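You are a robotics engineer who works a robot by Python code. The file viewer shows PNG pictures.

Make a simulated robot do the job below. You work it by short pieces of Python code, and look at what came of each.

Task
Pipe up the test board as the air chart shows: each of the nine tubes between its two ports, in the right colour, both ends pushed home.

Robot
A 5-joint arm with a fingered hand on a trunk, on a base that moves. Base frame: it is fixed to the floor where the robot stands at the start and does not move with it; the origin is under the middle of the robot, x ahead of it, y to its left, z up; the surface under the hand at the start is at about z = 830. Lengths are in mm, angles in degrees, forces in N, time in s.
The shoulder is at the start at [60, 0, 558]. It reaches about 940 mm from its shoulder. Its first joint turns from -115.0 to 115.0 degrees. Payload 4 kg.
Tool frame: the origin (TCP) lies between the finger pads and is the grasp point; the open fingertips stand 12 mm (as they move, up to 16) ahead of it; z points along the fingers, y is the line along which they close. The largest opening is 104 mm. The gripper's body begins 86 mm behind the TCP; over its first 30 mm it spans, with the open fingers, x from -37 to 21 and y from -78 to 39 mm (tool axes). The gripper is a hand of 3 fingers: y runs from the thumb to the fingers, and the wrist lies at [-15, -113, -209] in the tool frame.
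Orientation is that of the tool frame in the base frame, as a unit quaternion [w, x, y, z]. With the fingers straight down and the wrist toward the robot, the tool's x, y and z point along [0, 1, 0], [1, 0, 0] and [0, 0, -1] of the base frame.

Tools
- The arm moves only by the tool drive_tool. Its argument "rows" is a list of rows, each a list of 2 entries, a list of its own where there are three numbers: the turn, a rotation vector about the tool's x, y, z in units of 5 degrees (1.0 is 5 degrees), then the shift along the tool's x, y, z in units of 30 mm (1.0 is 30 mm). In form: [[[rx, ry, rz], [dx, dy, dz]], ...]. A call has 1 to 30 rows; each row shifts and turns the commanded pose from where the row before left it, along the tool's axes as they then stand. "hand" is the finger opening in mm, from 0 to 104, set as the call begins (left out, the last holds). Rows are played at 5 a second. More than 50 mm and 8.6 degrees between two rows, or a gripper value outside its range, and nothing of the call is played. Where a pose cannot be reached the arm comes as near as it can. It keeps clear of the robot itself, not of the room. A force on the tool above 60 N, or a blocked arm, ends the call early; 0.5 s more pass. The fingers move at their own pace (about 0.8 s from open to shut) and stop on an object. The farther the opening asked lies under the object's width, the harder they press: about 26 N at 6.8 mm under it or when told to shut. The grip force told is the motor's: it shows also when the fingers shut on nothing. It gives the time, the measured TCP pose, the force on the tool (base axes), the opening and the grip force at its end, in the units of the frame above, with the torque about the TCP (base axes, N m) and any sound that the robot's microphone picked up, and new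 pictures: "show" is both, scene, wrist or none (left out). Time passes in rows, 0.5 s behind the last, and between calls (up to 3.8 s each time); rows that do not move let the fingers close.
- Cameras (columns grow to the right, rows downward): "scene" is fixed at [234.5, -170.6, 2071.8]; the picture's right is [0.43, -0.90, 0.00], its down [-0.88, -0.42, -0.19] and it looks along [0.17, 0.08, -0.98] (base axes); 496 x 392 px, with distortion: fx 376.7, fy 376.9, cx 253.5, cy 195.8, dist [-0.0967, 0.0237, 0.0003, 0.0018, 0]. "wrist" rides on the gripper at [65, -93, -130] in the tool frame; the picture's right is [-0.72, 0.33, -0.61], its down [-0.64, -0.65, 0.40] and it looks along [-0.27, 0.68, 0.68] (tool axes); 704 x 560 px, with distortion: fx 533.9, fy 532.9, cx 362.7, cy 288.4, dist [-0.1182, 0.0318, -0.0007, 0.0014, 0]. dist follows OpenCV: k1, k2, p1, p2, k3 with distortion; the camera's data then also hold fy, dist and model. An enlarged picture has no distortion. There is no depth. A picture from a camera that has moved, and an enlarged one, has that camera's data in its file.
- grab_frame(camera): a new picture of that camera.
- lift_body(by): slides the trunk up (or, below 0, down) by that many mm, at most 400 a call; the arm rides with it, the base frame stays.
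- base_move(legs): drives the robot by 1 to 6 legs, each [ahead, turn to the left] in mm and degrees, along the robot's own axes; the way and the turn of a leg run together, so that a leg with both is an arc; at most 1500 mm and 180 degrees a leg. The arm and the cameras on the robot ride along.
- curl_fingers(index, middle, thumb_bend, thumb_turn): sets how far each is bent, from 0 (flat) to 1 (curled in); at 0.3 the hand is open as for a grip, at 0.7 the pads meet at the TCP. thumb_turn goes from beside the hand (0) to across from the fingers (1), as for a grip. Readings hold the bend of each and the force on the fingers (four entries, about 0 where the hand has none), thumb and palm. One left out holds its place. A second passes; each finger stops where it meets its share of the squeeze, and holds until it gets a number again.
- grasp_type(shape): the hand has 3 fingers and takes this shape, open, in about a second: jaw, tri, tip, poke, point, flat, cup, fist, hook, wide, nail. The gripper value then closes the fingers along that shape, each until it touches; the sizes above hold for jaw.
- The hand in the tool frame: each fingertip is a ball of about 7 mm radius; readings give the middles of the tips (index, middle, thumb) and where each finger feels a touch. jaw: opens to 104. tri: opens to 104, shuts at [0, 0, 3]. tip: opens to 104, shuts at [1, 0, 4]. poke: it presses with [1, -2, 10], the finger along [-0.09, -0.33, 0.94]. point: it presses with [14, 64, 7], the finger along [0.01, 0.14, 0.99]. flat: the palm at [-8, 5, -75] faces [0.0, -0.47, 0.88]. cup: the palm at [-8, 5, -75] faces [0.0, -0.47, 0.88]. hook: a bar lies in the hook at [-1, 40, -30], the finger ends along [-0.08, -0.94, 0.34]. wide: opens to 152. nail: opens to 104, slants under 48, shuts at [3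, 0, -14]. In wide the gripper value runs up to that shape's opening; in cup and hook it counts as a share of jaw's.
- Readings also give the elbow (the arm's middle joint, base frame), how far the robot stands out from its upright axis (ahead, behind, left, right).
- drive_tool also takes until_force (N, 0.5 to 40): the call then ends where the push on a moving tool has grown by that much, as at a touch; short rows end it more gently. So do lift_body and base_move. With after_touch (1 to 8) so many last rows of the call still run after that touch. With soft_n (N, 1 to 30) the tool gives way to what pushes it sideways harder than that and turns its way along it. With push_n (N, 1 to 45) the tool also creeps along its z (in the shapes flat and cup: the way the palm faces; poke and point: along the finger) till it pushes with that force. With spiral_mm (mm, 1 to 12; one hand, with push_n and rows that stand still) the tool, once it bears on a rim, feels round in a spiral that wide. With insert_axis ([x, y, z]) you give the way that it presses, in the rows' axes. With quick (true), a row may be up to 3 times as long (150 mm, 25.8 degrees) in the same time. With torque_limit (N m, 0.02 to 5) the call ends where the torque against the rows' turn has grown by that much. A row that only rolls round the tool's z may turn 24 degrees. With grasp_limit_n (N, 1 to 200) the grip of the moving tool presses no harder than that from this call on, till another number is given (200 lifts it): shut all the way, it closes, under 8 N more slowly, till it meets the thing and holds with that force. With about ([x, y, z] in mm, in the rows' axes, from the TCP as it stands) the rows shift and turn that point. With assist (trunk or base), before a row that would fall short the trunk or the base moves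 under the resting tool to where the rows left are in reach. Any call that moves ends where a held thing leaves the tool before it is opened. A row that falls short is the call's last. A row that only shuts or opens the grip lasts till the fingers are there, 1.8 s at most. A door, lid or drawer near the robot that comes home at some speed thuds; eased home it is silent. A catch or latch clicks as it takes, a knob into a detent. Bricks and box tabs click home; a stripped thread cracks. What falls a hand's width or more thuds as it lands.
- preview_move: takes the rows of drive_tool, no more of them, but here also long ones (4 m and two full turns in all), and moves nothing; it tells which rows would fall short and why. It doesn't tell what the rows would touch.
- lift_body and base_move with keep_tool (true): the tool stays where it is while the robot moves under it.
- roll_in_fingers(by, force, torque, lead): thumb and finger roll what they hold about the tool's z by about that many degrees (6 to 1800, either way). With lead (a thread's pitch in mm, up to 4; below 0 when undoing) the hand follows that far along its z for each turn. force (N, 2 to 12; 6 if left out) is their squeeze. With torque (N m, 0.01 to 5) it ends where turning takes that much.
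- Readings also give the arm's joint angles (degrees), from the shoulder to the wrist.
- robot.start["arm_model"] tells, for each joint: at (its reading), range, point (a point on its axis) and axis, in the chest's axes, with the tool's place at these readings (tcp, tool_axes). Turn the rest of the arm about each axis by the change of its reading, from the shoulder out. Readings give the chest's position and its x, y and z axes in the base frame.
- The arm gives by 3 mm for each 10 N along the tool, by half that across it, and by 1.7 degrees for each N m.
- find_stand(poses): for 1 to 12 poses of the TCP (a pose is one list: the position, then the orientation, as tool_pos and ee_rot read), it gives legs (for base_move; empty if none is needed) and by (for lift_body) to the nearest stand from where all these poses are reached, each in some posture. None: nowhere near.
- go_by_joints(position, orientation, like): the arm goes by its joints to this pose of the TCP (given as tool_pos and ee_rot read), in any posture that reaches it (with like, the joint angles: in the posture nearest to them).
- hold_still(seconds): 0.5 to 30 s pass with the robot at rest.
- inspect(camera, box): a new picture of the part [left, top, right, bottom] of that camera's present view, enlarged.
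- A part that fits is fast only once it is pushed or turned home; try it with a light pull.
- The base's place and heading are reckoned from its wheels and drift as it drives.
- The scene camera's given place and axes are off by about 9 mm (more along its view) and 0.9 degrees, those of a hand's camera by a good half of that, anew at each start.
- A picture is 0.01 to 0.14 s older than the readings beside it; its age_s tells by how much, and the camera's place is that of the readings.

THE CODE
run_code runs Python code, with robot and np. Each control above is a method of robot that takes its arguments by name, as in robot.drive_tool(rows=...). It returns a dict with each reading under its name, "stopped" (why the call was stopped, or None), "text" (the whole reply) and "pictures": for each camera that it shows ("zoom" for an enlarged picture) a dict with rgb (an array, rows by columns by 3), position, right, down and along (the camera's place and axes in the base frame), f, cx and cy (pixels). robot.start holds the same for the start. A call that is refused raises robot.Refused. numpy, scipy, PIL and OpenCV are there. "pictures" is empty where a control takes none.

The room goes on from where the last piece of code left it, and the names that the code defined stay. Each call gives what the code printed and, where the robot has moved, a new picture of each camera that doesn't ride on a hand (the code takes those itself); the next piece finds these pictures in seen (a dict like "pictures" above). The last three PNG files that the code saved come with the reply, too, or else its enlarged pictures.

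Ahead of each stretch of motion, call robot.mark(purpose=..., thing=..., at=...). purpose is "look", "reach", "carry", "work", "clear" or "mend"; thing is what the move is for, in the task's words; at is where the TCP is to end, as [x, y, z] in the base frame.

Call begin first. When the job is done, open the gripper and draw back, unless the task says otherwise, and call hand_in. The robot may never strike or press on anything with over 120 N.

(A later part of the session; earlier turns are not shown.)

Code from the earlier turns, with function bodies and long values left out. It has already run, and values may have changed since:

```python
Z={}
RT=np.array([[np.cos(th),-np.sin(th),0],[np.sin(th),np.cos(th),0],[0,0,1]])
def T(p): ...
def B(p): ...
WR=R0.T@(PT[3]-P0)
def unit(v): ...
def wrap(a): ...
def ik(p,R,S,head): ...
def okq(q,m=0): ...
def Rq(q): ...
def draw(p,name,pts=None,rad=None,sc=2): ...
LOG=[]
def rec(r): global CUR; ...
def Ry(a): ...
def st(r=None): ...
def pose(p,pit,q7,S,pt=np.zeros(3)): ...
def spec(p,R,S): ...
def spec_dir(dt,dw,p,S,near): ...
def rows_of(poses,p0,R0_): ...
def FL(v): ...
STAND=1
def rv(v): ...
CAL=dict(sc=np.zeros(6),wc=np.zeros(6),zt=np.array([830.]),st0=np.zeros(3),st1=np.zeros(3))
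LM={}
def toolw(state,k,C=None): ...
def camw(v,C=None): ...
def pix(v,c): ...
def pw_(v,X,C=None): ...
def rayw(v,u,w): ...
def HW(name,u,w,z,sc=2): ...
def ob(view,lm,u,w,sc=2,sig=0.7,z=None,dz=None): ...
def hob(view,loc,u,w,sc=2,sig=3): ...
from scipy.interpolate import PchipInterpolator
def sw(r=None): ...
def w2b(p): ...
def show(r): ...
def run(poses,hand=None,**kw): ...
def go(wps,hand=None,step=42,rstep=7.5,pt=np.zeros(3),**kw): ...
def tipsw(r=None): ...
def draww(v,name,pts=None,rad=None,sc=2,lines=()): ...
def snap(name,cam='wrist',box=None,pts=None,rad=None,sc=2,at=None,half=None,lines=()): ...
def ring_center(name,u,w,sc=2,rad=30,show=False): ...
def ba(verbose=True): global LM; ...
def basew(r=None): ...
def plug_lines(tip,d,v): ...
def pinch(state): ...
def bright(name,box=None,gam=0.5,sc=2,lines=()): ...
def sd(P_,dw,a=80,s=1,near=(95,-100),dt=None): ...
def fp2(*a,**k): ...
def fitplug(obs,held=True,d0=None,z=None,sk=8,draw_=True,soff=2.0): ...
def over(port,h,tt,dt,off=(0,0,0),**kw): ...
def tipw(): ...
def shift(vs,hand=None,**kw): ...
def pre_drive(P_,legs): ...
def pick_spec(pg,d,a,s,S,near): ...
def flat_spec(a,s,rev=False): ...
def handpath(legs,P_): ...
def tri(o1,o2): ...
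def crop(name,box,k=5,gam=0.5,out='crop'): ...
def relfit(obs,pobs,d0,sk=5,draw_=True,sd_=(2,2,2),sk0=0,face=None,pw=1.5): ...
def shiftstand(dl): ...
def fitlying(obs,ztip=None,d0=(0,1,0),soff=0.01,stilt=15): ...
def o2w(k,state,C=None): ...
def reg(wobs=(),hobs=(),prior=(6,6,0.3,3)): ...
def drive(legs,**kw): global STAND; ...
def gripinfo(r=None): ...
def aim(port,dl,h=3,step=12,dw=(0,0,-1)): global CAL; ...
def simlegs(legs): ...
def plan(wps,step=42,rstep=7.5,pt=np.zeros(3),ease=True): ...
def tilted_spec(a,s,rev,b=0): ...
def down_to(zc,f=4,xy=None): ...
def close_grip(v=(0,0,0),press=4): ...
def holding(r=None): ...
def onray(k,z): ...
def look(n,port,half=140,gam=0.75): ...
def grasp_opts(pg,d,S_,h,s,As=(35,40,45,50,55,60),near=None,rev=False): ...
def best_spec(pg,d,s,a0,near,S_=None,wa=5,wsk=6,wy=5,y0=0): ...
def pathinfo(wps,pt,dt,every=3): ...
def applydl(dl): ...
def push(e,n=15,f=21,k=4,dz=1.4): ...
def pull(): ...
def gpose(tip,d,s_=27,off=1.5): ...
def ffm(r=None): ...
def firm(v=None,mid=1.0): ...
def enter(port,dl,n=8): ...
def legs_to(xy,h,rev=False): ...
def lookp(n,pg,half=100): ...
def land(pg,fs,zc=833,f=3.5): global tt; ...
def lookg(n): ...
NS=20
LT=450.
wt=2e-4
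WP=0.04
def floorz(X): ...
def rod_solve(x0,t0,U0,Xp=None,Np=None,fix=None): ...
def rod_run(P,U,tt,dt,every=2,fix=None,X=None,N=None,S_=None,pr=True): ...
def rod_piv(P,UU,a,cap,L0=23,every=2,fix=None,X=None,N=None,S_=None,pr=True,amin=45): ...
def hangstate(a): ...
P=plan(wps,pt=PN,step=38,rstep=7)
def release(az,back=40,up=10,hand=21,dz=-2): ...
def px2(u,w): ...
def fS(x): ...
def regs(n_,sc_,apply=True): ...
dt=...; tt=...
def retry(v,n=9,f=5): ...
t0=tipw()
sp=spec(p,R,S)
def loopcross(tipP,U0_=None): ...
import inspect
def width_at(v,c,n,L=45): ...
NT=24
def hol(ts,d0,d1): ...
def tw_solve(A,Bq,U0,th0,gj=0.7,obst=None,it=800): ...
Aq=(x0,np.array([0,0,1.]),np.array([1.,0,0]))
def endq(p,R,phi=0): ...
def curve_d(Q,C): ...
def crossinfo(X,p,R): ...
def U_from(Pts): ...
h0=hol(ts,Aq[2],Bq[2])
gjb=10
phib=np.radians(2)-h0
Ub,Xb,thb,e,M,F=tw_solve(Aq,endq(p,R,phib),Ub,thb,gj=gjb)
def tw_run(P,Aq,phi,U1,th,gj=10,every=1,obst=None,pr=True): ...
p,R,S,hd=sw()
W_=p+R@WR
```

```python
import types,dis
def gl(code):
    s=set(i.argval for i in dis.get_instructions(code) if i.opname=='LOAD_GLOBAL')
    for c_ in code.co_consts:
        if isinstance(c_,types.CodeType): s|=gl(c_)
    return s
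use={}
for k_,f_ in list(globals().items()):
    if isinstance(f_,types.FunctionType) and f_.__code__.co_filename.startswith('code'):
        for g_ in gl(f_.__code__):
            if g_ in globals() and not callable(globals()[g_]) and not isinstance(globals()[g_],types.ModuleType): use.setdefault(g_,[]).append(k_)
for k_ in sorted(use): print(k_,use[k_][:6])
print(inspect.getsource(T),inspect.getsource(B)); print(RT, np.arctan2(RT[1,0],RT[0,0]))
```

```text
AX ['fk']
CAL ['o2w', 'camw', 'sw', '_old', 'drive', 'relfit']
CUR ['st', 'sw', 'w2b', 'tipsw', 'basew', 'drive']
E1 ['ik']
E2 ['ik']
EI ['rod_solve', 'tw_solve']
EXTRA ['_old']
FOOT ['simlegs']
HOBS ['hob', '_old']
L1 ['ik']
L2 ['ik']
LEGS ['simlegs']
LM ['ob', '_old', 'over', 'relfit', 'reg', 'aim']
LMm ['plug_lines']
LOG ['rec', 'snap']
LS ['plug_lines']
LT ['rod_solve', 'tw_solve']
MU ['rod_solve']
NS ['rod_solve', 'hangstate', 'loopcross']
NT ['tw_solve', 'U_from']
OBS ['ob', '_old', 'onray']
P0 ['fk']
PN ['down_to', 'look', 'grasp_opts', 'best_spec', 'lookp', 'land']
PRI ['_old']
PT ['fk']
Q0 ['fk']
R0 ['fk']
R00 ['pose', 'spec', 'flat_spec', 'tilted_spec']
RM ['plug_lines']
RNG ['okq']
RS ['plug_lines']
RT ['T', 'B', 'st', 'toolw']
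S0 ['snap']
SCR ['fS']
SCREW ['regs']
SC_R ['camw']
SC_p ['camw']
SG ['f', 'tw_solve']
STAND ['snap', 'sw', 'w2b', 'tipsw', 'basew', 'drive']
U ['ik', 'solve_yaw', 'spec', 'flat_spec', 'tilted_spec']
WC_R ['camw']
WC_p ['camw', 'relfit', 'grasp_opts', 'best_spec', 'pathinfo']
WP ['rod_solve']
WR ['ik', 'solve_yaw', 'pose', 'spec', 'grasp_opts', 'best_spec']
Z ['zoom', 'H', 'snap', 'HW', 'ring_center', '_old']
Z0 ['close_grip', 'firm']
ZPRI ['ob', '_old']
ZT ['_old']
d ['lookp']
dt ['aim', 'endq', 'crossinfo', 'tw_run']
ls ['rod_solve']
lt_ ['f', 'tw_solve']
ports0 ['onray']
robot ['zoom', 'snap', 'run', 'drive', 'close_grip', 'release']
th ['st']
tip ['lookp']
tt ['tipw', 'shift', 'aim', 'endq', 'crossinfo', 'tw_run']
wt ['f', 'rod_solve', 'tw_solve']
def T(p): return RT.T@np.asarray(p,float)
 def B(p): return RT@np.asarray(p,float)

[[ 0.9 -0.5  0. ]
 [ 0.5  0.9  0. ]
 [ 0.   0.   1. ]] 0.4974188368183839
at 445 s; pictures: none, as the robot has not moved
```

```python
th=np.arctan2(RT[1,0],RT[0,0]); TH_=th
def st(r=None):
    r=r or CUR
    ca=np.array(r['chest axes']); S=T(np.array(r['chest position'])+60*ca[0]); hd=np.degrees(np.arctan2(ca[0][1],ca[0][0])-TH_)
    return T(r['tool_pos']),RT.T@Rq(r['ee_rot']),S,hd
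p,R,S,hd=sw(); print(hd,ik(p,R,S,hd))
P=plan([([460,-732,990],*sp),([464.5,-731.8,940],*sp),(t0,*sp),(t0-[0,0,10],*sp)],step=20,pt=tt,ease=False)
_=tw_run(P,Aq,phib,Ub,thb)
```

```text
67.93856749948175 (array([ 93.1,  34.7,  95.3,  -2. , -76.7]), np.float64(0.2296025351397389))
 0 [ 448. -732.  999.] [124. -72.] d [-0.1 -0.  -1. ] th 0 e 66 cross [ -0. -19.] My -14.5 |M| 14.5 top [ 472. -757. 1080.]
 1 [ 459. -732.  991.] [119. -67.] d [-0.  0. -1.] th -3 e 67 cross [ -9. -16.] My -14.5 |M| 14.5 top [ 472. -762. 1074.]
 2 [ 463. -732.  974.] [119. -66.] d [-0.  0. -1.] th -4 e 67 cross [-11. -10.] My -13.8 |M| 13.8 top [ 475. -761. 1057.]
 3 [ 464. -732.  955.] [119. -66.] d [-0.  0. -1.] th -4 e 68 cross [-11.  -4.] My -13.2 |M| 13.2 top [ 482. -778. 1041.]
 4 [ 465. -732.  937.] [119. -66.] d [-0.  0. -1.] th -5 e 69 cross [-12.   2.] My -12.6 |M| 12.6 top [ 482. -777. 1024.]
 5 [ 465. -732.  919.] [119. -66.] d [-0.  0. -1.] th -5 e 71 cross [-12.   8.] My -12.0 |M| 12.1 top [ 482. -776. 1007.]
 6 [ 465. -732.  900.] [119. -66.] d [-0.  0. -1.] th -5 e 72 cross [-12.  14.] My -11.6 |M| 11.6 top [ 481. -776.  990.]
 7 [ 465. -732.  882.] [119. -66.] d [-0.  0. -1.] th -6 e 74 cross [-13.  19.] My -11.3 |M| 11.3 top [ 480. -775.  972.]
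at 445 s; pictures: none, as the robot has not moved
```

```python
robot.mark(purpose='mend',thing='white tube 4B-JAW BACK, pass the plug behind its own strand',at=w2b([471,-744.6,985]))
r=go([([463,-732,992],117.5,-65),([465.5,-731.8,960],117.5,-65)],pt=tt,step=18)
gripinfo()
snap('w133',sc=1); bright('w133',sc=1,gam=0.7)
p,R,S,hd=sw(); Ub,Xb,thb,e,M,F=tw_solve(Aq,endq(p,R,phib),Ub,thb,gj=gjb); print(crossinfo(Xb,p,R))
draww(Z['w133'],'w133',lines=[Xb[5:]],sc=1)
snap('s133','scene',at=[430,-660,950],half=60,lines=[Xb])
```

```text
t 446.5 stop None | p [ 469.9 -745.3  984.4] spec [117.5 -65.1] F [ 0.3 -0.5  0. ] M [-45.   2. -20.] gap 5.1 grip 21.2 ff [21.4, 0.0, 0.0, 0.0, 20.8, 0.0]
   > touch: [[3.2, 5.5, -13.4], -, [3.2, -8.0, -13.3]]
   > joints allow a turn about the tool's z of: [0.0, 0.0]
446.5 gap 5.1 grip 21.2 ff 21.4 20.8 balls 19.4 touch-centre [-0.2 -0.2  1.4]
(np.float64(-12.71292386014649), np.float64(-5.15053383227772))
at 446 s; pictures: scene, w133b.png, w133.png, s133.png
```

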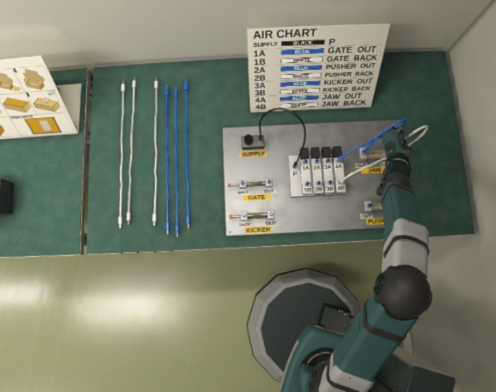

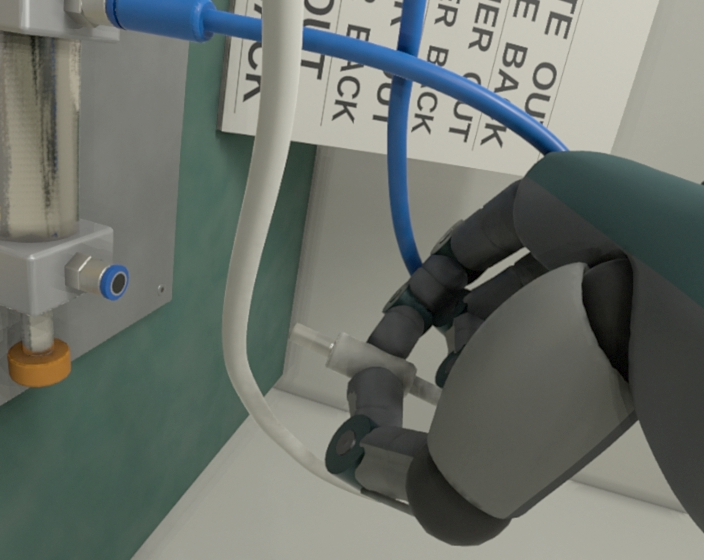

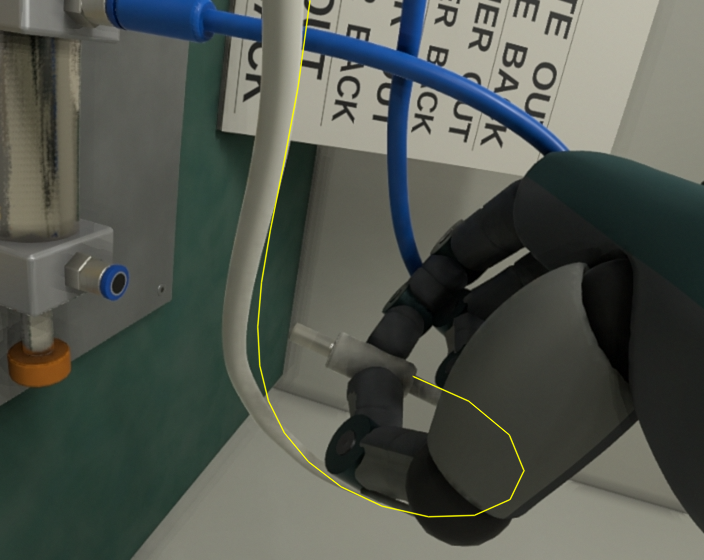

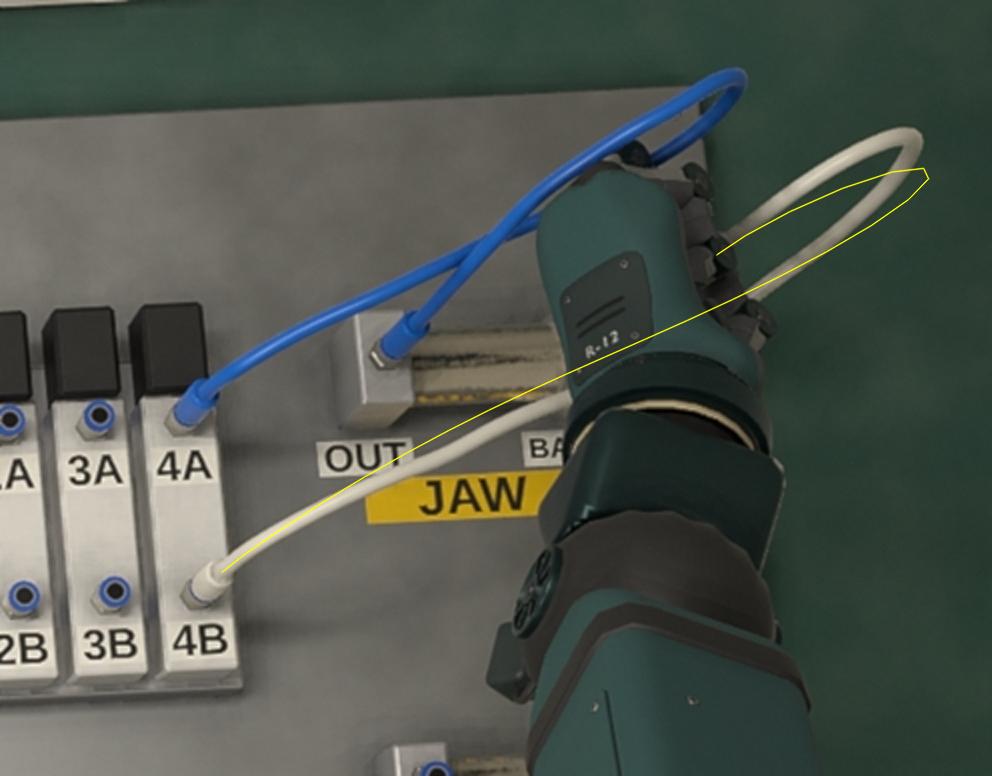

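```python
robot.mark(purpose='carry',thing='white tube plug to JAW BACK',at=w2b([471,-744.6,925]))
r=go([([464.5,-731.8,930],*sp),(t0+[0,0,10.5],*sp)],pt=tt,step=18,until_force=5)
gripinfo()
snap('w134',box=[160,210,460,450],sc=None); bright('w134',sc=1,gam=0.7)
snap('s134','scene',at=[430,-660,950],half=60)
```

```text
t 449.1 stop None | p [ 471.8 -743.8  927.5] spec [118.7 -66.6] F [-0.1  0.9  0.1] M [58.  3. 40.] gap 5.1 grip 21.0 ff [21.2, 0.1, 0.0, 0.0, 20.8, 0.1]
   > touch: [[4.3, 5.2, -13.3], -, [2.3, -7.0, -12.7]]
   > joints allow a turn about the tool's z of: [0.0, 0.0]
449.1 gap 5.1 grip 21.0 ff 21.2 20.8 balls 19.4 touch-centre [-0.2  0.1  1.8]
at 449 s; pictures: scene, w134b.png, s134.png
```

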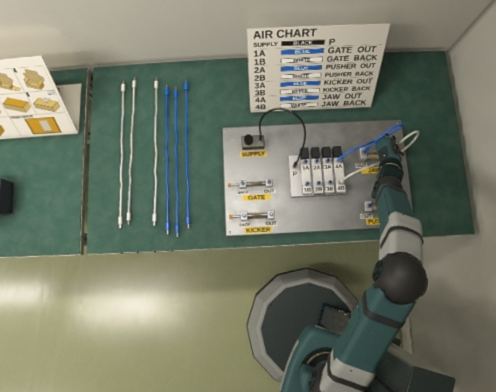

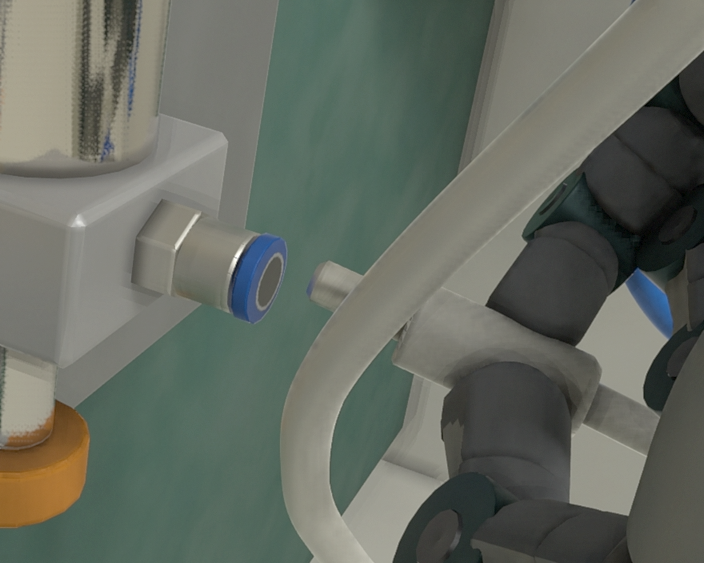

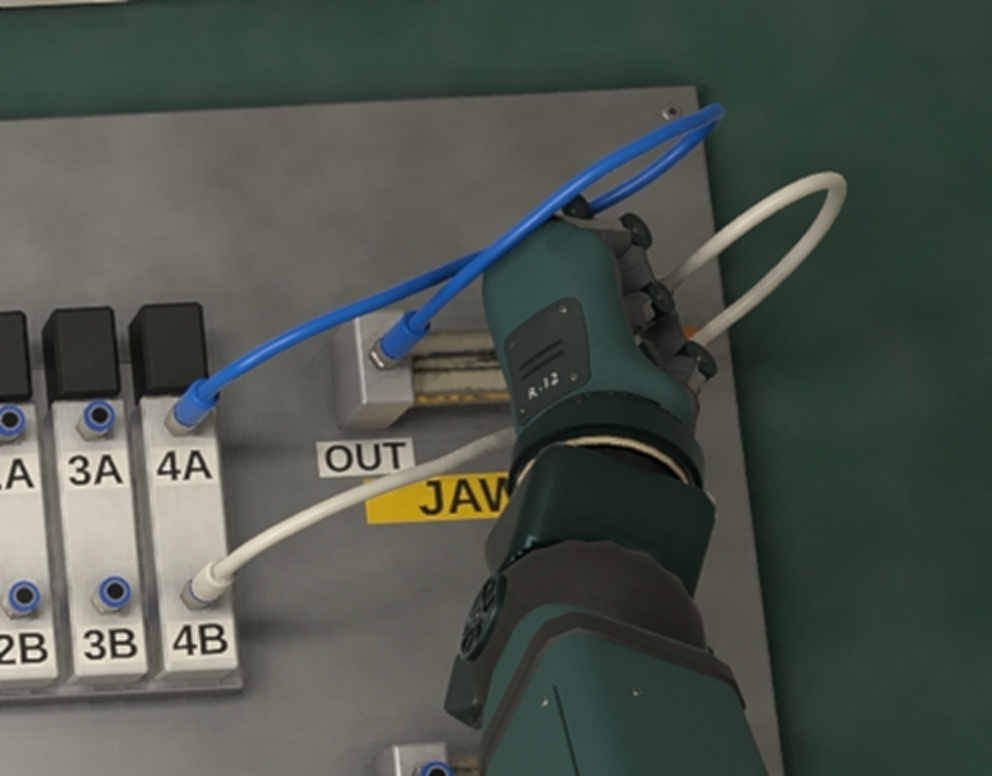

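```python
robot.mark(purpose='work',thing='white tube, push plug into JAW BACK',at=w2b([471,-744.6,905]))
e=t0-tipw(); print(e); e[:2]+=[-0.3,-0.6]
r=shift([[e[0],e[1],-1.5],[e[0],e[1],-3]]+[[e[0],e[1],-3-1.3*i] for i in range(1,8)],until_force=4); gripinfo(); print(tipw()-t0)
snap('w135',box=[210,260,410,420],sc=None); bright('w135',sc=1,gam=0.7)
```

```text
[ -0.8  -0.7 -10.9]
t 451.5 stop stopped in row 9: the force on the tool changed by as much as was asked; the commanded pose now lies on the row's line, as far along as the tool got | p [ 471.3 -745.8  919.9] spec [118.6 -66.6] F [-0.1  1.1  1.5] M [37. 26. 30.] gap 4.5 grip 21.1 ff [21.4, 0.0, 0.1, 0.0, 20.6, 0.0]
   > touch: [[3.6, 4.4, -13.6], -, [3.2, -7.2, -13.9]]
   > joints allow a turn about the tool's z of: [0.0, 0.0]
   > stopped in row 9: the force on the tool changed by as much as was asked; the commanded pose now lies on the row's line, as far along as the tool got
451.5 gap 4.5 grip 21.1 ff 21.4 20.6 balls 19.7 touch-centre [ 0.2 -0.2  1.4]
[ 0.4 -1.3  3.2]
at 452 s; pictures: scene, w135b.png
```

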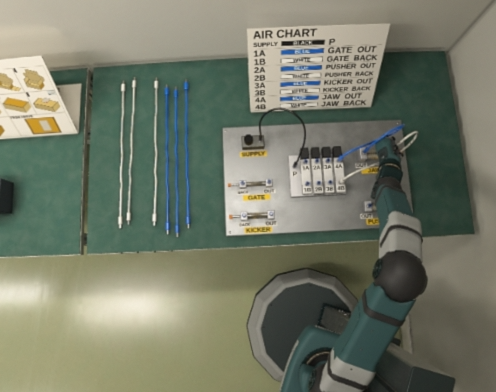

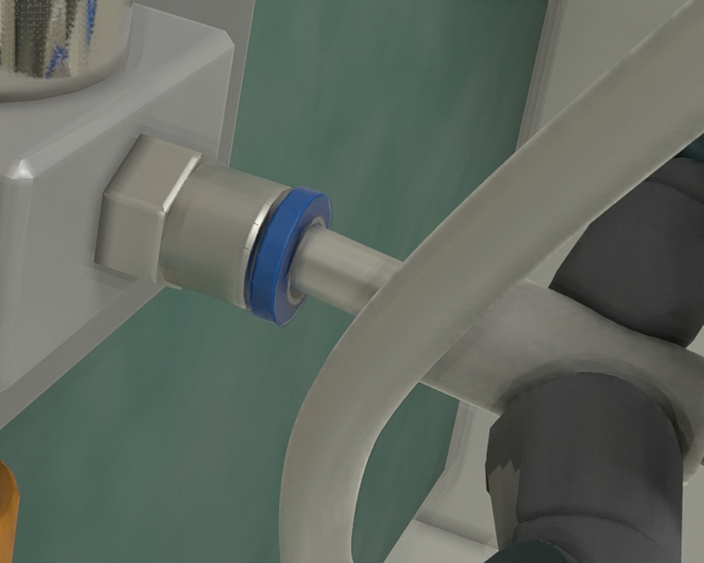

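```python
r=push([-0.3,1.0],n=14); print(tipw()-t0)
snap('w136',box=[230,270,430,430],sc=None); bright('w136',sc=1,gam=0.7)
```

```text
t 454.5 stop None | p [ 469.5 -743.9  910. ] spec [118.3 -66.5] F [ 1.1  1.8 18. ] M [234.  32. -20.] gap 5.0 grip 24.8 ff [26.1, 0.0, 0.0, 0.1, 23.9, 0.0]
   > touch: [[3.7, 5.2, -11.8], -, [1.0, -6.6, -13.2]]
   > joints allow a turn about the tool's z of: [0.0, 0.0]
454.5 gap 5.0 grip 24.8 ff 26.1 23.9 balls 20.3 touch-centre [-0.   0.5  3.3]
[-1.3  0.6 -6.7]
at 455 s; pictures: scene, w136b.png
```

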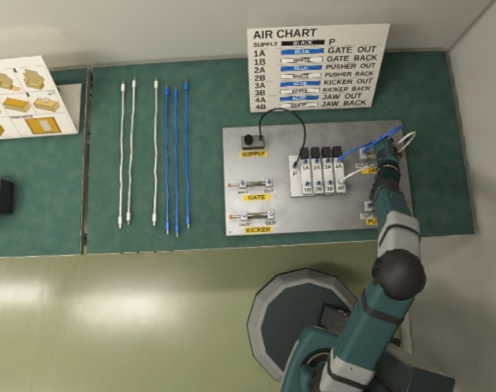

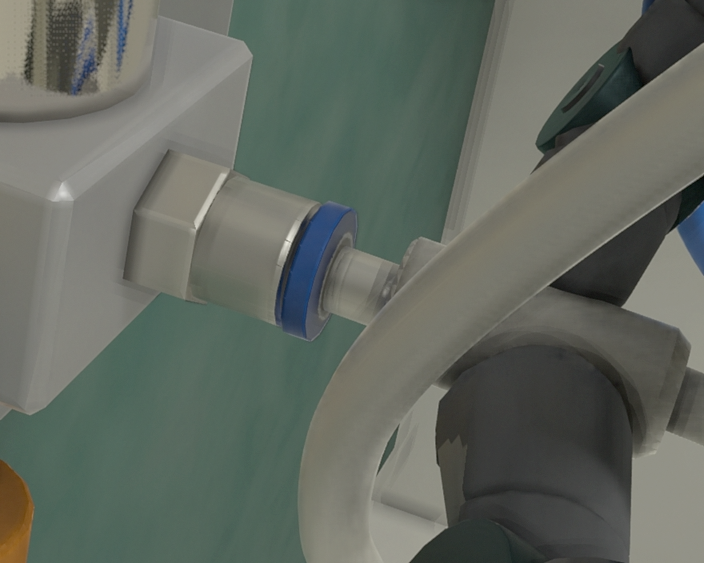

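```python
r=shift([[0,0,-1.3*i] for i in range(1,6)],until_force=9); gripinfo(); print(tipw()-t0)
snap('w137',box=[230,270,430,430],sc=None); bright('w137',sc=1,gam=0.7)
```

```text
t 455.8 stop None | p [ 470.1 -743.7  904.8] spec [118.2 -66.4] F [-2.1  2.4 23.7] M [203.  60.   0.] gap 5.6 grip 27.5 ff [27.1, 0.0, 0.0, 0.0, 28.6, 0.0]
   > touch: [[4.4, 4.5, -11.8], -, [1.4, -6.7, -12.2]]
   > joints allow a turn about the tool's z of: [0.0, 0.0]
455.8 gap 5.6 grip 27.5 ff 27.1 28.6 balls 20.2 touch-centre [0.8 0.1 3.5]
[ -0.6   0.8 -11.9]
at 456 s; pictures: scene, w137b.png
```

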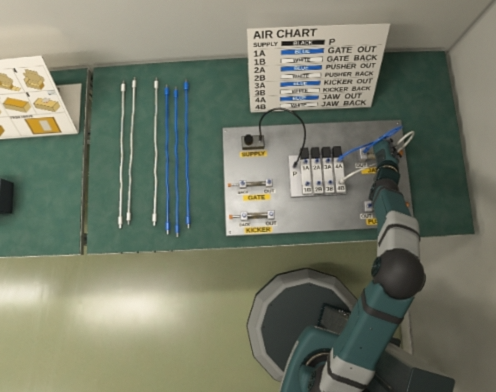

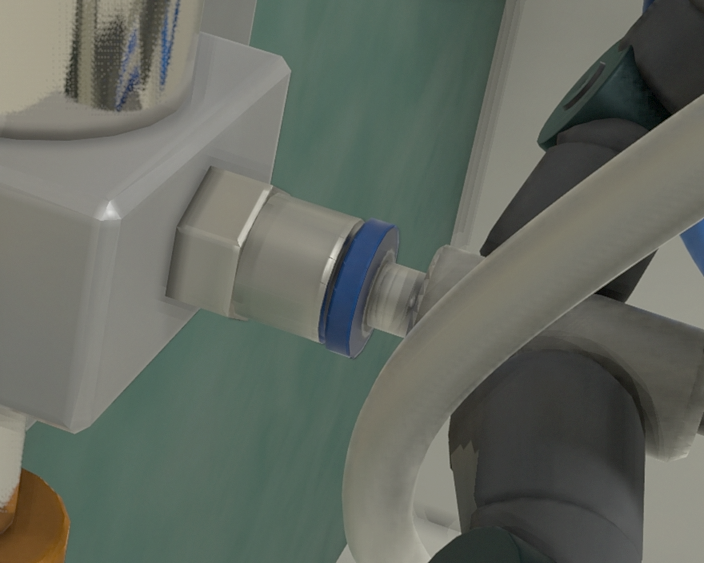

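```python
for i,l in enumerate(LOG):
    fz=l['wrist_force'][2]; tx=l.get('text','')
    snd=[x for x in tx.split('\n') if 'sound' in x.lower() or 'snap' in x.lower() or 'click' in x.lower()]
    if fz>8 or snd: print(i,l['clock'],l['tool_pos'],l['wrist_force'],l['grip_force'],l.get('sound',''),snd[:1])
snap('s137','scene',at=LM['JB'],half=30)
snap('w137z',box=[300,310,400,390],sc=None); bright('w137z',sc=1,gam=0.7)
```

```text
21 92.1 [589.9, -141.2, 884.3] [1.6, 2.2, 12.9] 26.0  []
22 94.0 [588.0, -140.4, 876.1] [-2.5, -0.3, 20.9] 26.0  ['heard: snap']
71 175.7 [617.9, 5.9, 898.4] [-0.8, -4.7, 16.8] 25.6  ['heard: snap']
100 254.4 [487.1, -368.5, 843.6] [-3.9, 1.3, 11.6] 0.0  []
122 291.0 [672.1, -249.8, 902.6] [0.9, 2.7, 17.7] 26.8  ['heard: snap']
143 324.4 [733.6, -314.3, 904.0] [0.2, -1.0, 11.5] 23.2  ['heard: snap']
167 396.6 [609.4, -306.5, 903.1] [-4.6, -2.1, 11.9] 23.9  ['heard: snap']
173 405.6 [611.3, -309.1, 911.0] [-0.5, -0.9, 17.3] 26.0  []
179 416.8 [527.6, 67.5, 843.1] [-13.6, 12.0, 9.1] 0.1  []
199 454.5 [778.7, -418.2, 910.4] [0.1, 2.1, 18.0] 24.8  []
200 455.8 [779.0, -417.7, 905.2] [-3.0, 1.1, 23.7] 27.5  []
at 456 s; pictures: s137.png, w137zb.png
```

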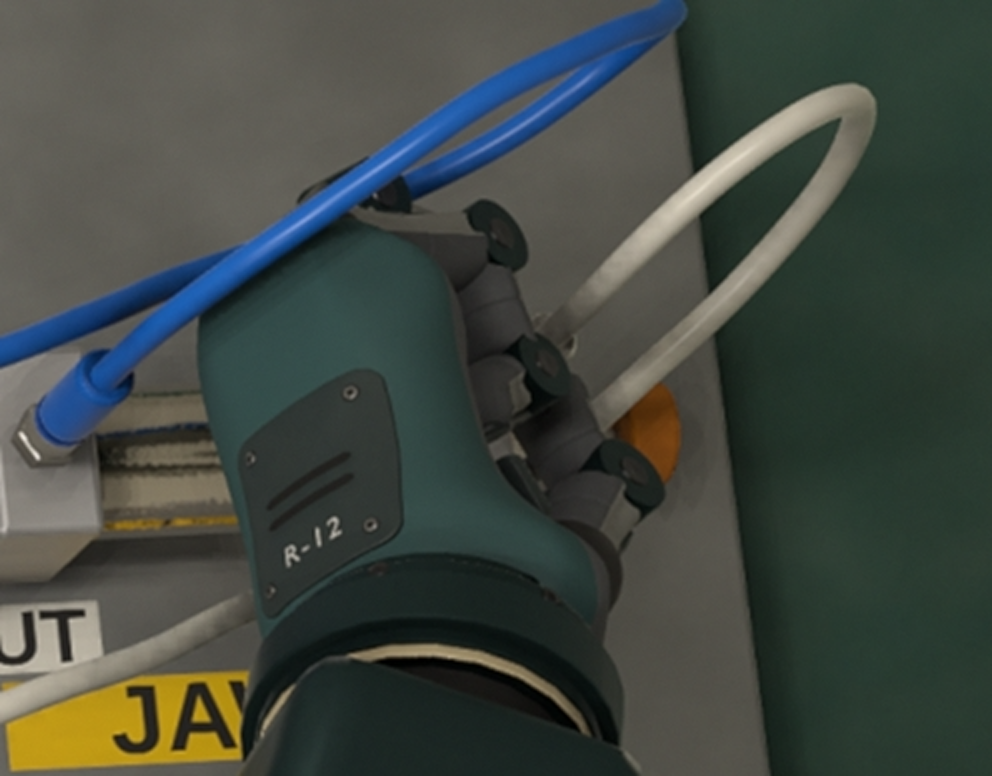

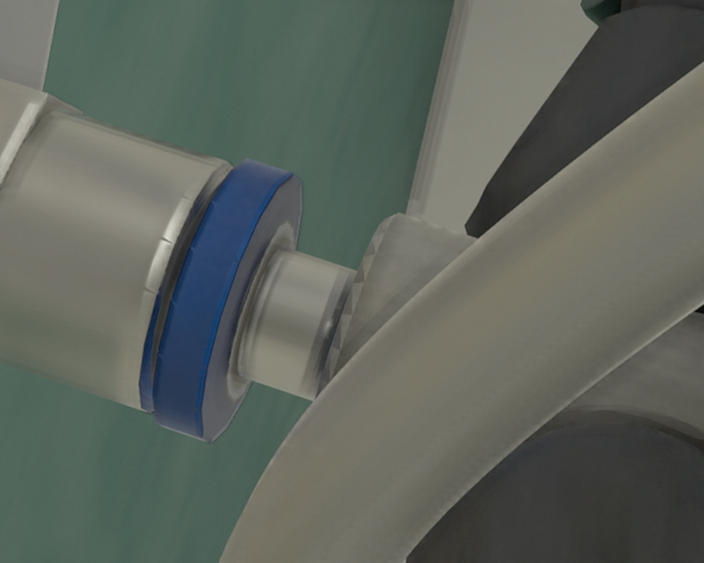

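```python
r=shift([[-0.5,0.6,0],[-0.9,1.1,-0.3],[-0.9,1.1,-1.2],[-0.9,1.1,-2.2],[-0.9,1.1,-3.0],[-0.9,1.1,-3.0],[-0.9,1.1,-3.0]]); gripinfo(); print(tipw()-t0)
snap('w138z',box=[280,290,420,400],sc=None); bright('w138z',sc=1,gam=0.7)
```

```text
t 457.3 stop None | p [ 468.2 -742.8  902. ] spec [118.2 -66.4] F [ 0.5  1.3 22.1] M [216.  42.   0.] gap 5.7 grip 26.4 ff [26.7, 0.0, 0.0, 0.1, 26.1, 0.0]
   > mean force: [0.26, 1.31, 21.51]
   > touch: [[3.7, 5.2, -12.2], -, [1.4, -6.1, -12.7]]
   > joints allow a turn about the tool's z of: [0.0, 0.0]
   > heard: snap
457.3 gap 5.7 grip 26.4 ff 26.7 26.1 balls 20.2 touch-centre [0.4 0.8 3.1]
[ -2.6   1.6 -14.7]
at 457 s; pictures: scene, w138zb.png
```

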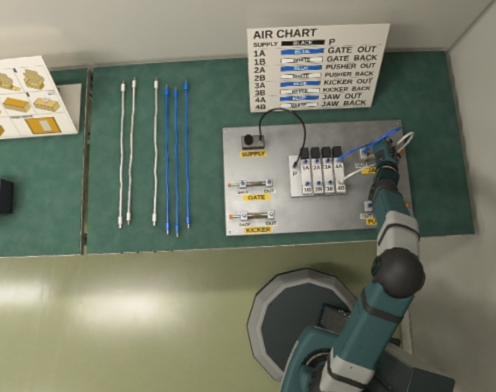

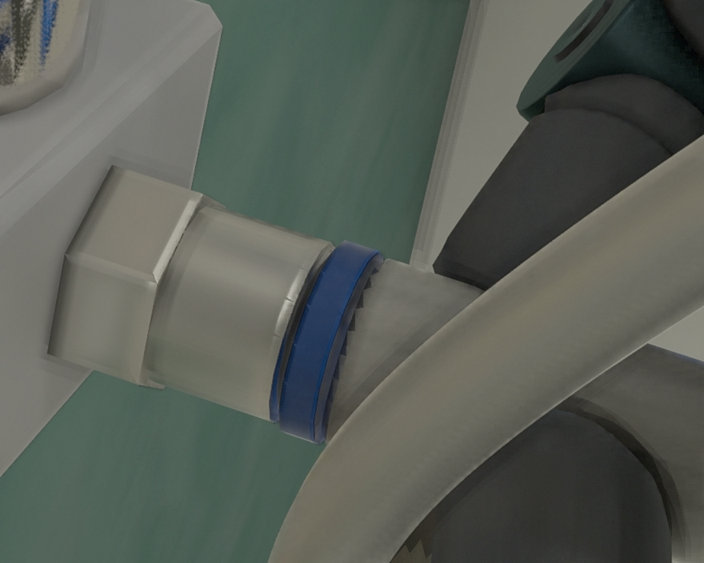

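```python
r=pull(); gripinfo()
snap('w139z',box=[240,270,400,400],sc=None); bright('w139z',sc=1,gam=0.7)
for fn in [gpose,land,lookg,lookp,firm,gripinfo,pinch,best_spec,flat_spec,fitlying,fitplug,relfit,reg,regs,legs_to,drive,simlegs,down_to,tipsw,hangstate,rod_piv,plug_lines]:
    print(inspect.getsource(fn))
```

```text
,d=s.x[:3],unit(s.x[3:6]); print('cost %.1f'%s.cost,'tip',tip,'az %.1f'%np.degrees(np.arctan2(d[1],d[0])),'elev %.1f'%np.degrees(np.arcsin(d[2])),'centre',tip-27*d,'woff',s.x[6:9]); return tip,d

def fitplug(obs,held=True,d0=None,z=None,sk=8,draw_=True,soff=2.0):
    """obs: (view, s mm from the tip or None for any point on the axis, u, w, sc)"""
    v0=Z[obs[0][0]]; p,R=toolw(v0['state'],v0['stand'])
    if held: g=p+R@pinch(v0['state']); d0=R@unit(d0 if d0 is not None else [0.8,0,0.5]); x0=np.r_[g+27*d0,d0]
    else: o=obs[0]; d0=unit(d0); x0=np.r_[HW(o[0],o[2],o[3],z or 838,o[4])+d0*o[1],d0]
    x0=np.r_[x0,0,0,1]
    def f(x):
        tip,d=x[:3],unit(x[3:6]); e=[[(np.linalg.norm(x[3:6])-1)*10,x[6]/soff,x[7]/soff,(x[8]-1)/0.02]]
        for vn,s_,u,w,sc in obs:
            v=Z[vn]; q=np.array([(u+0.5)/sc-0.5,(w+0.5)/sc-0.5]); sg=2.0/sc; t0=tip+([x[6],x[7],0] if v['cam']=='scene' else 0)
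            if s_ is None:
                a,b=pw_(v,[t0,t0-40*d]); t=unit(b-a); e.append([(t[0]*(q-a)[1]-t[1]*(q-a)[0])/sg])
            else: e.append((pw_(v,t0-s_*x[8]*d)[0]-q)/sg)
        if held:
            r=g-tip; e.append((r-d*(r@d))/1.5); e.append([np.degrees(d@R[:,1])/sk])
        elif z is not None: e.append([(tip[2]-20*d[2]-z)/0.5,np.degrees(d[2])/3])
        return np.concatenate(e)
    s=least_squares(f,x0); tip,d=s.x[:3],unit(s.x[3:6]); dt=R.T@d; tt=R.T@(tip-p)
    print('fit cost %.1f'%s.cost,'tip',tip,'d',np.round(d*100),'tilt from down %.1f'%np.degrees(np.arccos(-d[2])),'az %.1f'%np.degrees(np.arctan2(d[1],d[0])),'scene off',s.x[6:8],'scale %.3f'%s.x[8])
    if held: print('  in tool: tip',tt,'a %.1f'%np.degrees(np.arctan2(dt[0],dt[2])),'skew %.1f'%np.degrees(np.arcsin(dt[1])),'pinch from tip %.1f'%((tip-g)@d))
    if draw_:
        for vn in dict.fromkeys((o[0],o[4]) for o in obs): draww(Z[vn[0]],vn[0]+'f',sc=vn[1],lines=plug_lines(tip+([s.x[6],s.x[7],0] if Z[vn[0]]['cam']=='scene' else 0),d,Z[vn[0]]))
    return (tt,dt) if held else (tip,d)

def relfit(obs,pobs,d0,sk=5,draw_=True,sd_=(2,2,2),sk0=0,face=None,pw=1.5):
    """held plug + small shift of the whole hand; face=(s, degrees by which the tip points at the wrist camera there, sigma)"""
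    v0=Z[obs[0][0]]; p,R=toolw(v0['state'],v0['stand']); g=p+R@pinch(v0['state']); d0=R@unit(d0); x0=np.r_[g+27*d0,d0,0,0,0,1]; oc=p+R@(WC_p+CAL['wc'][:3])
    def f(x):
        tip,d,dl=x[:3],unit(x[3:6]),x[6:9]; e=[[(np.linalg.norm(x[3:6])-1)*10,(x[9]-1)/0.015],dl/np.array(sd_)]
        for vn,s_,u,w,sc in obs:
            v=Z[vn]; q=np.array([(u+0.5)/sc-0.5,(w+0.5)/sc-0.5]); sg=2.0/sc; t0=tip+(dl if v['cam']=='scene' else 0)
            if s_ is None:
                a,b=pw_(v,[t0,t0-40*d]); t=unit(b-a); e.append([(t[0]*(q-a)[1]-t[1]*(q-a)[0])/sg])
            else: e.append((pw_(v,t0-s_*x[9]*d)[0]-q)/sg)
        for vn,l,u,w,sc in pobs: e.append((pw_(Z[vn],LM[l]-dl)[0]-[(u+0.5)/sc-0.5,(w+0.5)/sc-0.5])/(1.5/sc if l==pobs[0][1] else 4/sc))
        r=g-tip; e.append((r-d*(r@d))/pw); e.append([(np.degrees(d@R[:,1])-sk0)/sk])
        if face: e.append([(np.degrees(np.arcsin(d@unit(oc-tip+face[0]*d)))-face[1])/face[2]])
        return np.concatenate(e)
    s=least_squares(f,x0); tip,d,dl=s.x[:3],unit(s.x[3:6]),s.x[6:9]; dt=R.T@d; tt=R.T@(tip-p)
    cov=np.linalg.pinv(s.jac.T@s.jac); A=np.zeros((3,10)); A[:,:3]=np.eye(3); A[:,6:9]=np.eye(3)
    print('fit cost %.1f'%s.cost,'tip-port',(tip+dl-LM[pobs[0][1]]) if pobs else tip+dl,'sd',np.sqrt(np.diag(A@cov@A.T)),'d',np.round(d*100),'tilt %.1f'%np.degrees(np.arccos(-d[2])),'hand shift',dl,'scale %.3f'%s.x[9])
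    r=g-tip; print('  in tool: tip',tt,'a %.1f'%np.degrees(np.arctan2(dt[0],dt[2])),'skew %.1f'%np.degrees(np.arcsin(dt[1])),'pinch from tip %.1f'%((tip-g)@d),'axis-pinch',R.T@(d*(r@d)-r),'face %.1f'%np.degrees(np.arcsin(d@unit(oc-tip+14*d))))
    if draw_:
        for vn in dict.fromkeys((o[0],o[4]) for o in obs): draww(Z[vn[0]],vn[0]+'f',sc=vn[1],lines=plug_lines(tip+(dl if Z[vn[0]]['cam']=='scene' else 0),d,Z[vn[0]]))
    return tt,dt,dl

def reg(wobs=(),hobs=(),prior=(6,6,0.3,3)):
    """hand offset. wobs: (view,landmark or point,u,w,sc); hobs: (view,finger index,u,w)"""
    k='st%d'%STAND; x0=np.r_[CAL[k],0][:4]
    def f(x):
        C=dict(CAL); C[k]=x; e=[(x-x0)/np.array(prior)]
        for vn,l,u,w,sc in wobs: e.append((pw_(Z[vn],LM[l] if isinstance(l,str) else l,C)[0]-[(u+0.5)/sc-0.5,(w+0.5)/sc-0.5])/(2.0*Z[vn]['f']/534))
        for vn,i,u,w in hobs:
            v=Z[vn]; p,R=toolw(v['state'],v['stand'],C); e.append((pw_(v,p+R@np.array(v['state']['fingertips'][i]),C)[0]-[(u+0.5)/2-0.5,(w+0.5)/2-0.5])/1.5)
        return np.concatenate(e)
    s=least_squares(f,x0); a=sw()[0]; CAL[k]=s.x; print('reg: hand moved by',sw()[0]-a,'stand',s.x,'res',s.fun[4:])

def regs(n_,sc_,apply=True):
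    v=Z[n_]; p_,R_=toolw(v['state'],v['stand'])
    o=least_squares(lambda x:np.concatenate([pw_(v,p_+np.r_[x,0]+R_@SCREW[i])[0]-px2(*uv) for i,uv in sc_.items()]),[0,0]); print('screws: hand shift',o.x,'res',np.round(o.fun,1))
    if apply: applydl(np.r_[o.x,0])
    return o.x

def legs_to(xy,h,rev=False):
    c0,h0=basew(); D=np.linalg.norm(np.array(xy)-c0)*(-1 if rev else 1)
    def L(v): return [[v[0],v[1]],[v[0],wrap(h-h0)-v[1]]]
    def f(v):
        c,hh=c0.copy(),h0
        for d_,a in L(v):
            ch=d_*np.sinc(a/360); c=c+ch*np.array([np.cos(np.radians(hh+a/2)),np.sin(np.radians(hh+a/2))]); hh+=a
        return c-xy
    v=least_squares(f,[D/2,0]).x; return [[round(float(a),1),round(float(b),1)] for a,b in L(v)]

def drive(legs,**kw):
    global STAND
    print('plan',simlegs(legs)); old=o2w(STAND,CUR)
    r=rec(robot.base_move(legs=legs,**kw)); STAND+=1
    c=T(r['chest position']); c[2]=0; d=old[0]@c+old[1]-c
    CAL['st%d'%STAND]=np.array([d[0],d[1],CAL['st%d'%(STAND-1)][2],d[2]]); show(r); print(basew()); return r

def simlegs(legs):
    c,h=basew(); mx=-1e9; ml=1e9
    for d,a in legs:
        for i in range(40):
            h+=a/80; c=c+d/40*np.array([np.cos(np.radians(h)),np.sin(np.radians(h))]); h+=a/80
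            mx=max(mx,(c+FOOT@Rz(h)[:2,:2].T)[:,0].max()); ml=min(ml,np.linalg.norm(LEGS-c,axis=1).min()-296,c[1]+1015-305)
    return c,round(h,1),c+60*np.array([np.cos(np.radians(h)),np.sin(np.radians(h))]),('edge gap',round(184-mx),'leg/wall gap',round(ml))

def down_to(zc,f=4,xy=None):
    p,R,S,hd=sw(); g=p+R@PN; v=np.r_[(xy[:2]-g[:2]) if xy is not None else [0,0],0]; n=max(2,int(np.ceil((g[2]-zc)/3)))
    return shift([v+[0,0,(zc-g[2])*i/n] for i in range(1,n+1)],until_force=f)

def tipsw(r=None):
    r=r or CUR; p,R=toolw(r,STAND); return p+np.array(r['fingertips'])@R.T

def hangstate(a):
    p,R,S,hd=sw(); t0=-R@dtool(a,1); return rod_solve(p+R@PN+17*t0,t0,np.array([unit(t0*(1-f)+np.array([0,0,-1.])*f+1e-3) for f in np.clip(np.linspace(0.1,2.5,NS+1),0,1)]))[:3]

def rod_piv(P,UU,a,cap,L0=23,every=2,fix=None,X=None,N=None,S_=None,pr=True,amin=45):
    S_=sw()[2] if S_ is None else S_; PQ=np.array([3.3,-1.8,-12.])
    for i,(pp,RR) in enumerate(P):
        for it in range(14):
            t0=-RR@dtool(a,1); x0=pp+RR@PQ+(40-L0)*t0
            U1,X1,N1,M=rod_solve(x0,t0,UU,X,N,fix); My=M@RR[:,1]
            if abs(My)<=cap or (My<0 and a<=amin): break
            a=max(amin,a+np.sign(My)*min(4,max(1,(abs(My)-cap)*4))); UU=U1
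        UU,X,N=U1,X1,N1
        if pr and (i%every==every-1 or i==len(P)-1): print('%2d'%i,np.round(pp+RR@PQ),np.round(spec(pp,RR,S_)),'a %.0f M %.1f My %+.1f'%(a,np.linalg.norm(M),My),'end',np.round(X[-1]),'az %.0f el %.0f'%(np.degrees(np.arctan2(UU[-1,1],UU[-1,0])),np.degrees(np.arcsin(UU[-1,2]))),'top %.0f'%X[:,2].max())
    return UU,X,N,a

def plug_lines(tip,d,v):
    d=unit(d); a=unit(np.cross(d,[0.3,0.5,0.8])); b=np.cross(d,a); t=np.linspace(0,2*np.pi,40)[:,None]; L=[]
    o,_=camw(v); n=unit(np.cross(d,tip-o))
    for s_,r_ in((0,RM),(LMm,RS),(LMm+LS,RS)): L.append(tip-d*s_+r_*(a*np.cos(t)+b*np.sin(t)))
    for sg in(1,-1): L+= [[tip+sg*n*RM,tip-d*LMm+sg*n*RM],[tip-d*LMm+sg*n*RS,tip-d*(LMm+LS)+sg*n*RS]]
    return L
at 458 s; pictures: scene, w139zb.png
```

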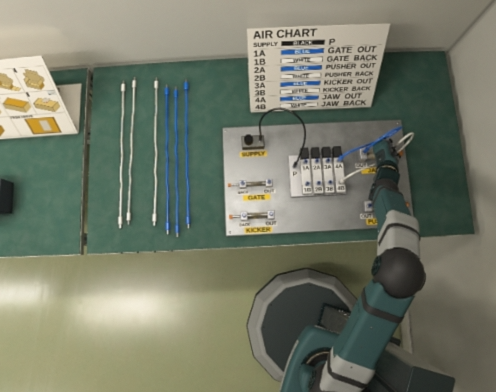

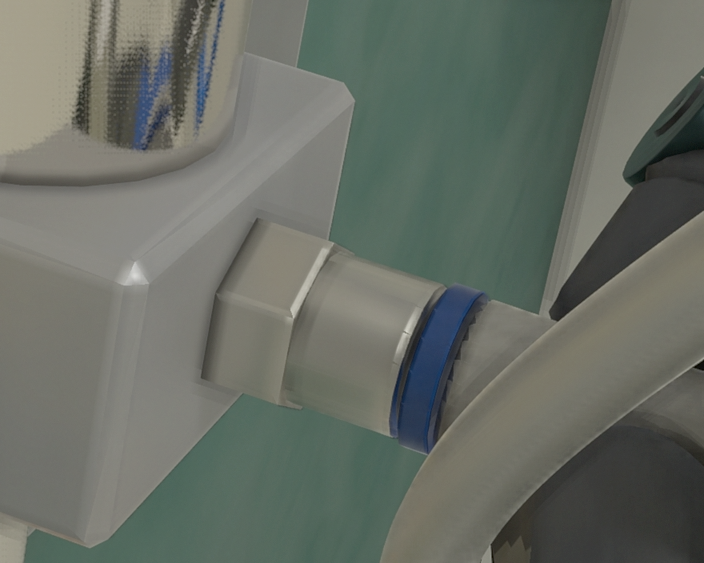

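```python
r=shift([[0.3,0.5,2.5],[0.5,0.8,5],[0.5,0.8,5],[0.5,0.8,5]]); gripinfo()
snap('w140z',box=[220,260,380,390],sc=None); bright('w140z',sc=1,gam=0.7)
```

```text
t 459.3 stop None | p [ 470.2 -742.5  904.2] spec [118.8 -66.6] F [ 0.4  2.8 -6.3] M [-79. -82. -10.] gap 5.6 grip 21.4 ff [22.2, 0.1, 0.0, 0.0, 20.1, 0.0]
   > mean force: [-0.14, 1.88, -5.52]
   > touch: [[4.7, 4.4, -10.8], -, [2.8, -6.8, -13.0]]
   > joints allow a turn about the tool's z of: [0.0, 0.0]
459.3 gap 5.6 grip 21.4 ff 22.2 20.1 balls 20.8 touch-centre [1.3 0.6 3. ]
at 459 s; pictures: scene, w140zb.png
```

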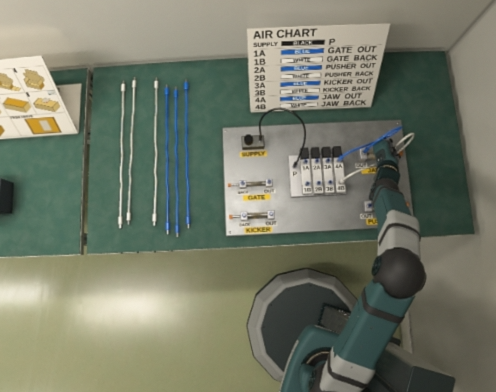

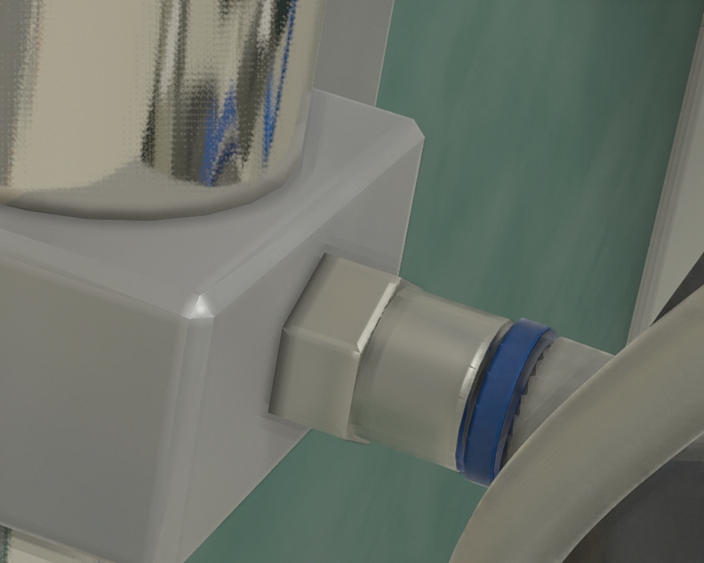

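```python
def freearch(z0,D):
    x0=np.array([291,-646,z0]); 
    ang=np.interp(np.linspace(0,1,NS+1),[0,0.3,1],[5,80,140]); Ui=np.array([[0,np.sin(np.radians(a)),np.cos(np.radians(a))] for a in ang])
    Xp=np.zeros((NS+1,3)); Xp[-1]=[291,-646+D,841]; Np=np.zeros(NS+1); Np[-1]=0.5
    t,X,N,M=rod_solve(x0,np.array([0,0,1.]),Ui,Xp,Np)
    # horizontal force from moment balance at the port
    W=np.r_[np.full(NS-1,wt*LT/NS),wt*LT/NS/2+WP/2,WP/2]; Nn=0.05*np.maximum(0,floorz(X)-X[:,2]); r=X-x0
    Mx=(r[:,1]*(Nn-W)).sum(); H=(Mx-M[0])/r[-1,2]
    return X[-1,1]+646,np.degrees(np.arcsin(t[-1,2])),X[:,2].max(),Nn[-3:],H
for D in (200,240,270,300,330,360,390,420): print(D,freearch(912,D))
```

```text
200 (np.float64(200.1118416586437), np.float64(-72.84398220234459), np.float64(1053.8726176245455), array([0. , 0. , 0.1]), np.float64(-0.03890242162903788))
240 (np.float64(240.11871721611908), np.float64(-88.11759164598662), np.float64(1050.4950774696715), array([0. , 0. , 0.1]), np.float64(-0.0412665480074862))
270 (np.float64(270.1198662032571), np.float64(-80.69453110088045), np.float64(1044.9813486177568), array([0. , 0. , 0.1]), np.float64(-0.04165573950331818))
300 (np.float64(300.1176856437536), np.float64(-69.3983462815098), np.float64(1036.7717827357822), array([0. , 0. , 0.1]), np.float64(-0.04090951039636273))
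330 (np.float64(330.1110527363332), np.float64(-57.6333225041142), np.float64(1027.0249846993145), array([0. , 0. , 0.1]), np.float64(-0.03862993919298929))
360 (np.float64(360.0957615284313), np.float64(-44.945648061030035), np.float64(1013.675765988012), array([0. , 0. , 0.1]), np.float64(-0.033363069443225805))
390 (np.float64(390.05459715070833), np.float64(-30.982230070280675), np.float64(996.6921441094526), array([0. , 0. , 0.1]), np.float64(-0.01908018202073935))
420 (np.float64(419.8894003798283), np.float64(-18.033246091277633), np.float64(974.5709978108218), array([0., 0., 0.]), np.float64(0.03847563037130898))
at 459 s; pictures: none, as the robot has not moved
```

```python
HS=np.array([[4,9,-14,7],[5,19,-24,7.5],[6,29,-35,9],[7,34,-50,9],[7,36,-66,10],[0,34,-85,14],[-10,12,-30,8],[-10,-2,-55,8],[-11,25,-50,9],[3,-11,-15,7],[3,-21,-23,7.5],[2,-32,-32,9],[0,-42,-48,10],[-2,-48,-66,13],[-5,-45,-88,18],
 [-5,12,-100,24],[-6,-15,-108,26],[-8,-38,-125,28],[-10,-60,-150,33],[-12,-85,-178,38],[-15,-113,-209,45],[65,-93,-130,14],[40,-85,-145,12]],float)
def handob(pp,RR): return np.c_[pp+HS[:,:3]@RR.T,HS[:,3]]
def plan_from(K0,wps,S_,step=25,rstep=6,pt=None):
    K=np.array([np.r_[w[0],w[1],w[2]] for w in [K0]+list(wps)],float); dk=np.diff(K,axis=0)
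    s_=np.r_[0,np.cumsum(np.maximum(np.linalg.norm(dk[:,:3],axis=1)/step,np.linalg.norm(dk[:,3:],axis=1)/rstep)+1e-3)]
    f_=PchipInterpolator(s_,K); return [pose(k[:3],k[3],k[4],S_,tt if pt is None else pt) for k in map(f_,np.linspace(0,s_[-1],int(s_[-1])+2))]
def init_arch(port,pp,RR):
    A_=(LM[port]+[0,0,26],np.array([0,0,1.]),np.array([1.,0,0])); B_=endq(pp,RR); v_=B_[0]-A_[0]; e1=unit(np.r_[v_[:2],0])
    an=np.interp(np.linspace(0,1,NT),[0,0.3,1],[5,80,140]); U_=np.array([e1*np.sin(np.radians(a))+[0,0,np.cos(np.radians(a))] for a in an])
    U_,X_,th_,*_=tw_solve(A_,B_,U_,0,gj=1e-4); return A_,-th_,U_,X_
def selfcross(X):
    D=np.linalg.norm(X[:,None]-X[None],axis=2)+1e3*(abs(np.subtract.outer(np.arange(len(X)),np.arange(len(X))))<6); return D.min()
import matplotlib; matplotlib.use('Agg'); import matplotlib.pyplot as plt
def plot3(Xs,name,ob=None):
    fig,ax=plt.subplots(1,3,figsize=(15,5))
    for a_,(i,j,si) in zip(ax,[(1,0,-1),(1,2,-1),(0,2,1)]):
        for X_ in Xs: a_.plot(si*X_[:,i],X_[:,j],lw=1)
        Pp=np.array([LM[k] for k in 'P A1 A2 A3 A4 B1 B2 B3 B4 GB GO KB KO JO JB PO PB S'.split()]); a_.plot(si*Pp[:,i],Pp[:,j],'k.')
        if ob is not None:
            for o_ in ob: a_.add_patch(plt.Circle((si*o_[i],o_[j]),o_[3],fill=False,color='g'))
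        a_.set_aspect('equal')
    fig.tight_layout(); fig.savefig(name+'.png',dpi=90); plt.close(fig)
print('ok')
```

```text
Traceback (most recent call last):
  File "code234", line 14, in <module>
    import matplotlib; matplotlib.use('Agg'); import matplotlib.pyplot as plt
    ^^^^^^^^^^^^^^^^^
ModuleNotFoundError: No module named 'matplotlib'
at 459 s; pictures: none, as the robot has not moved
```

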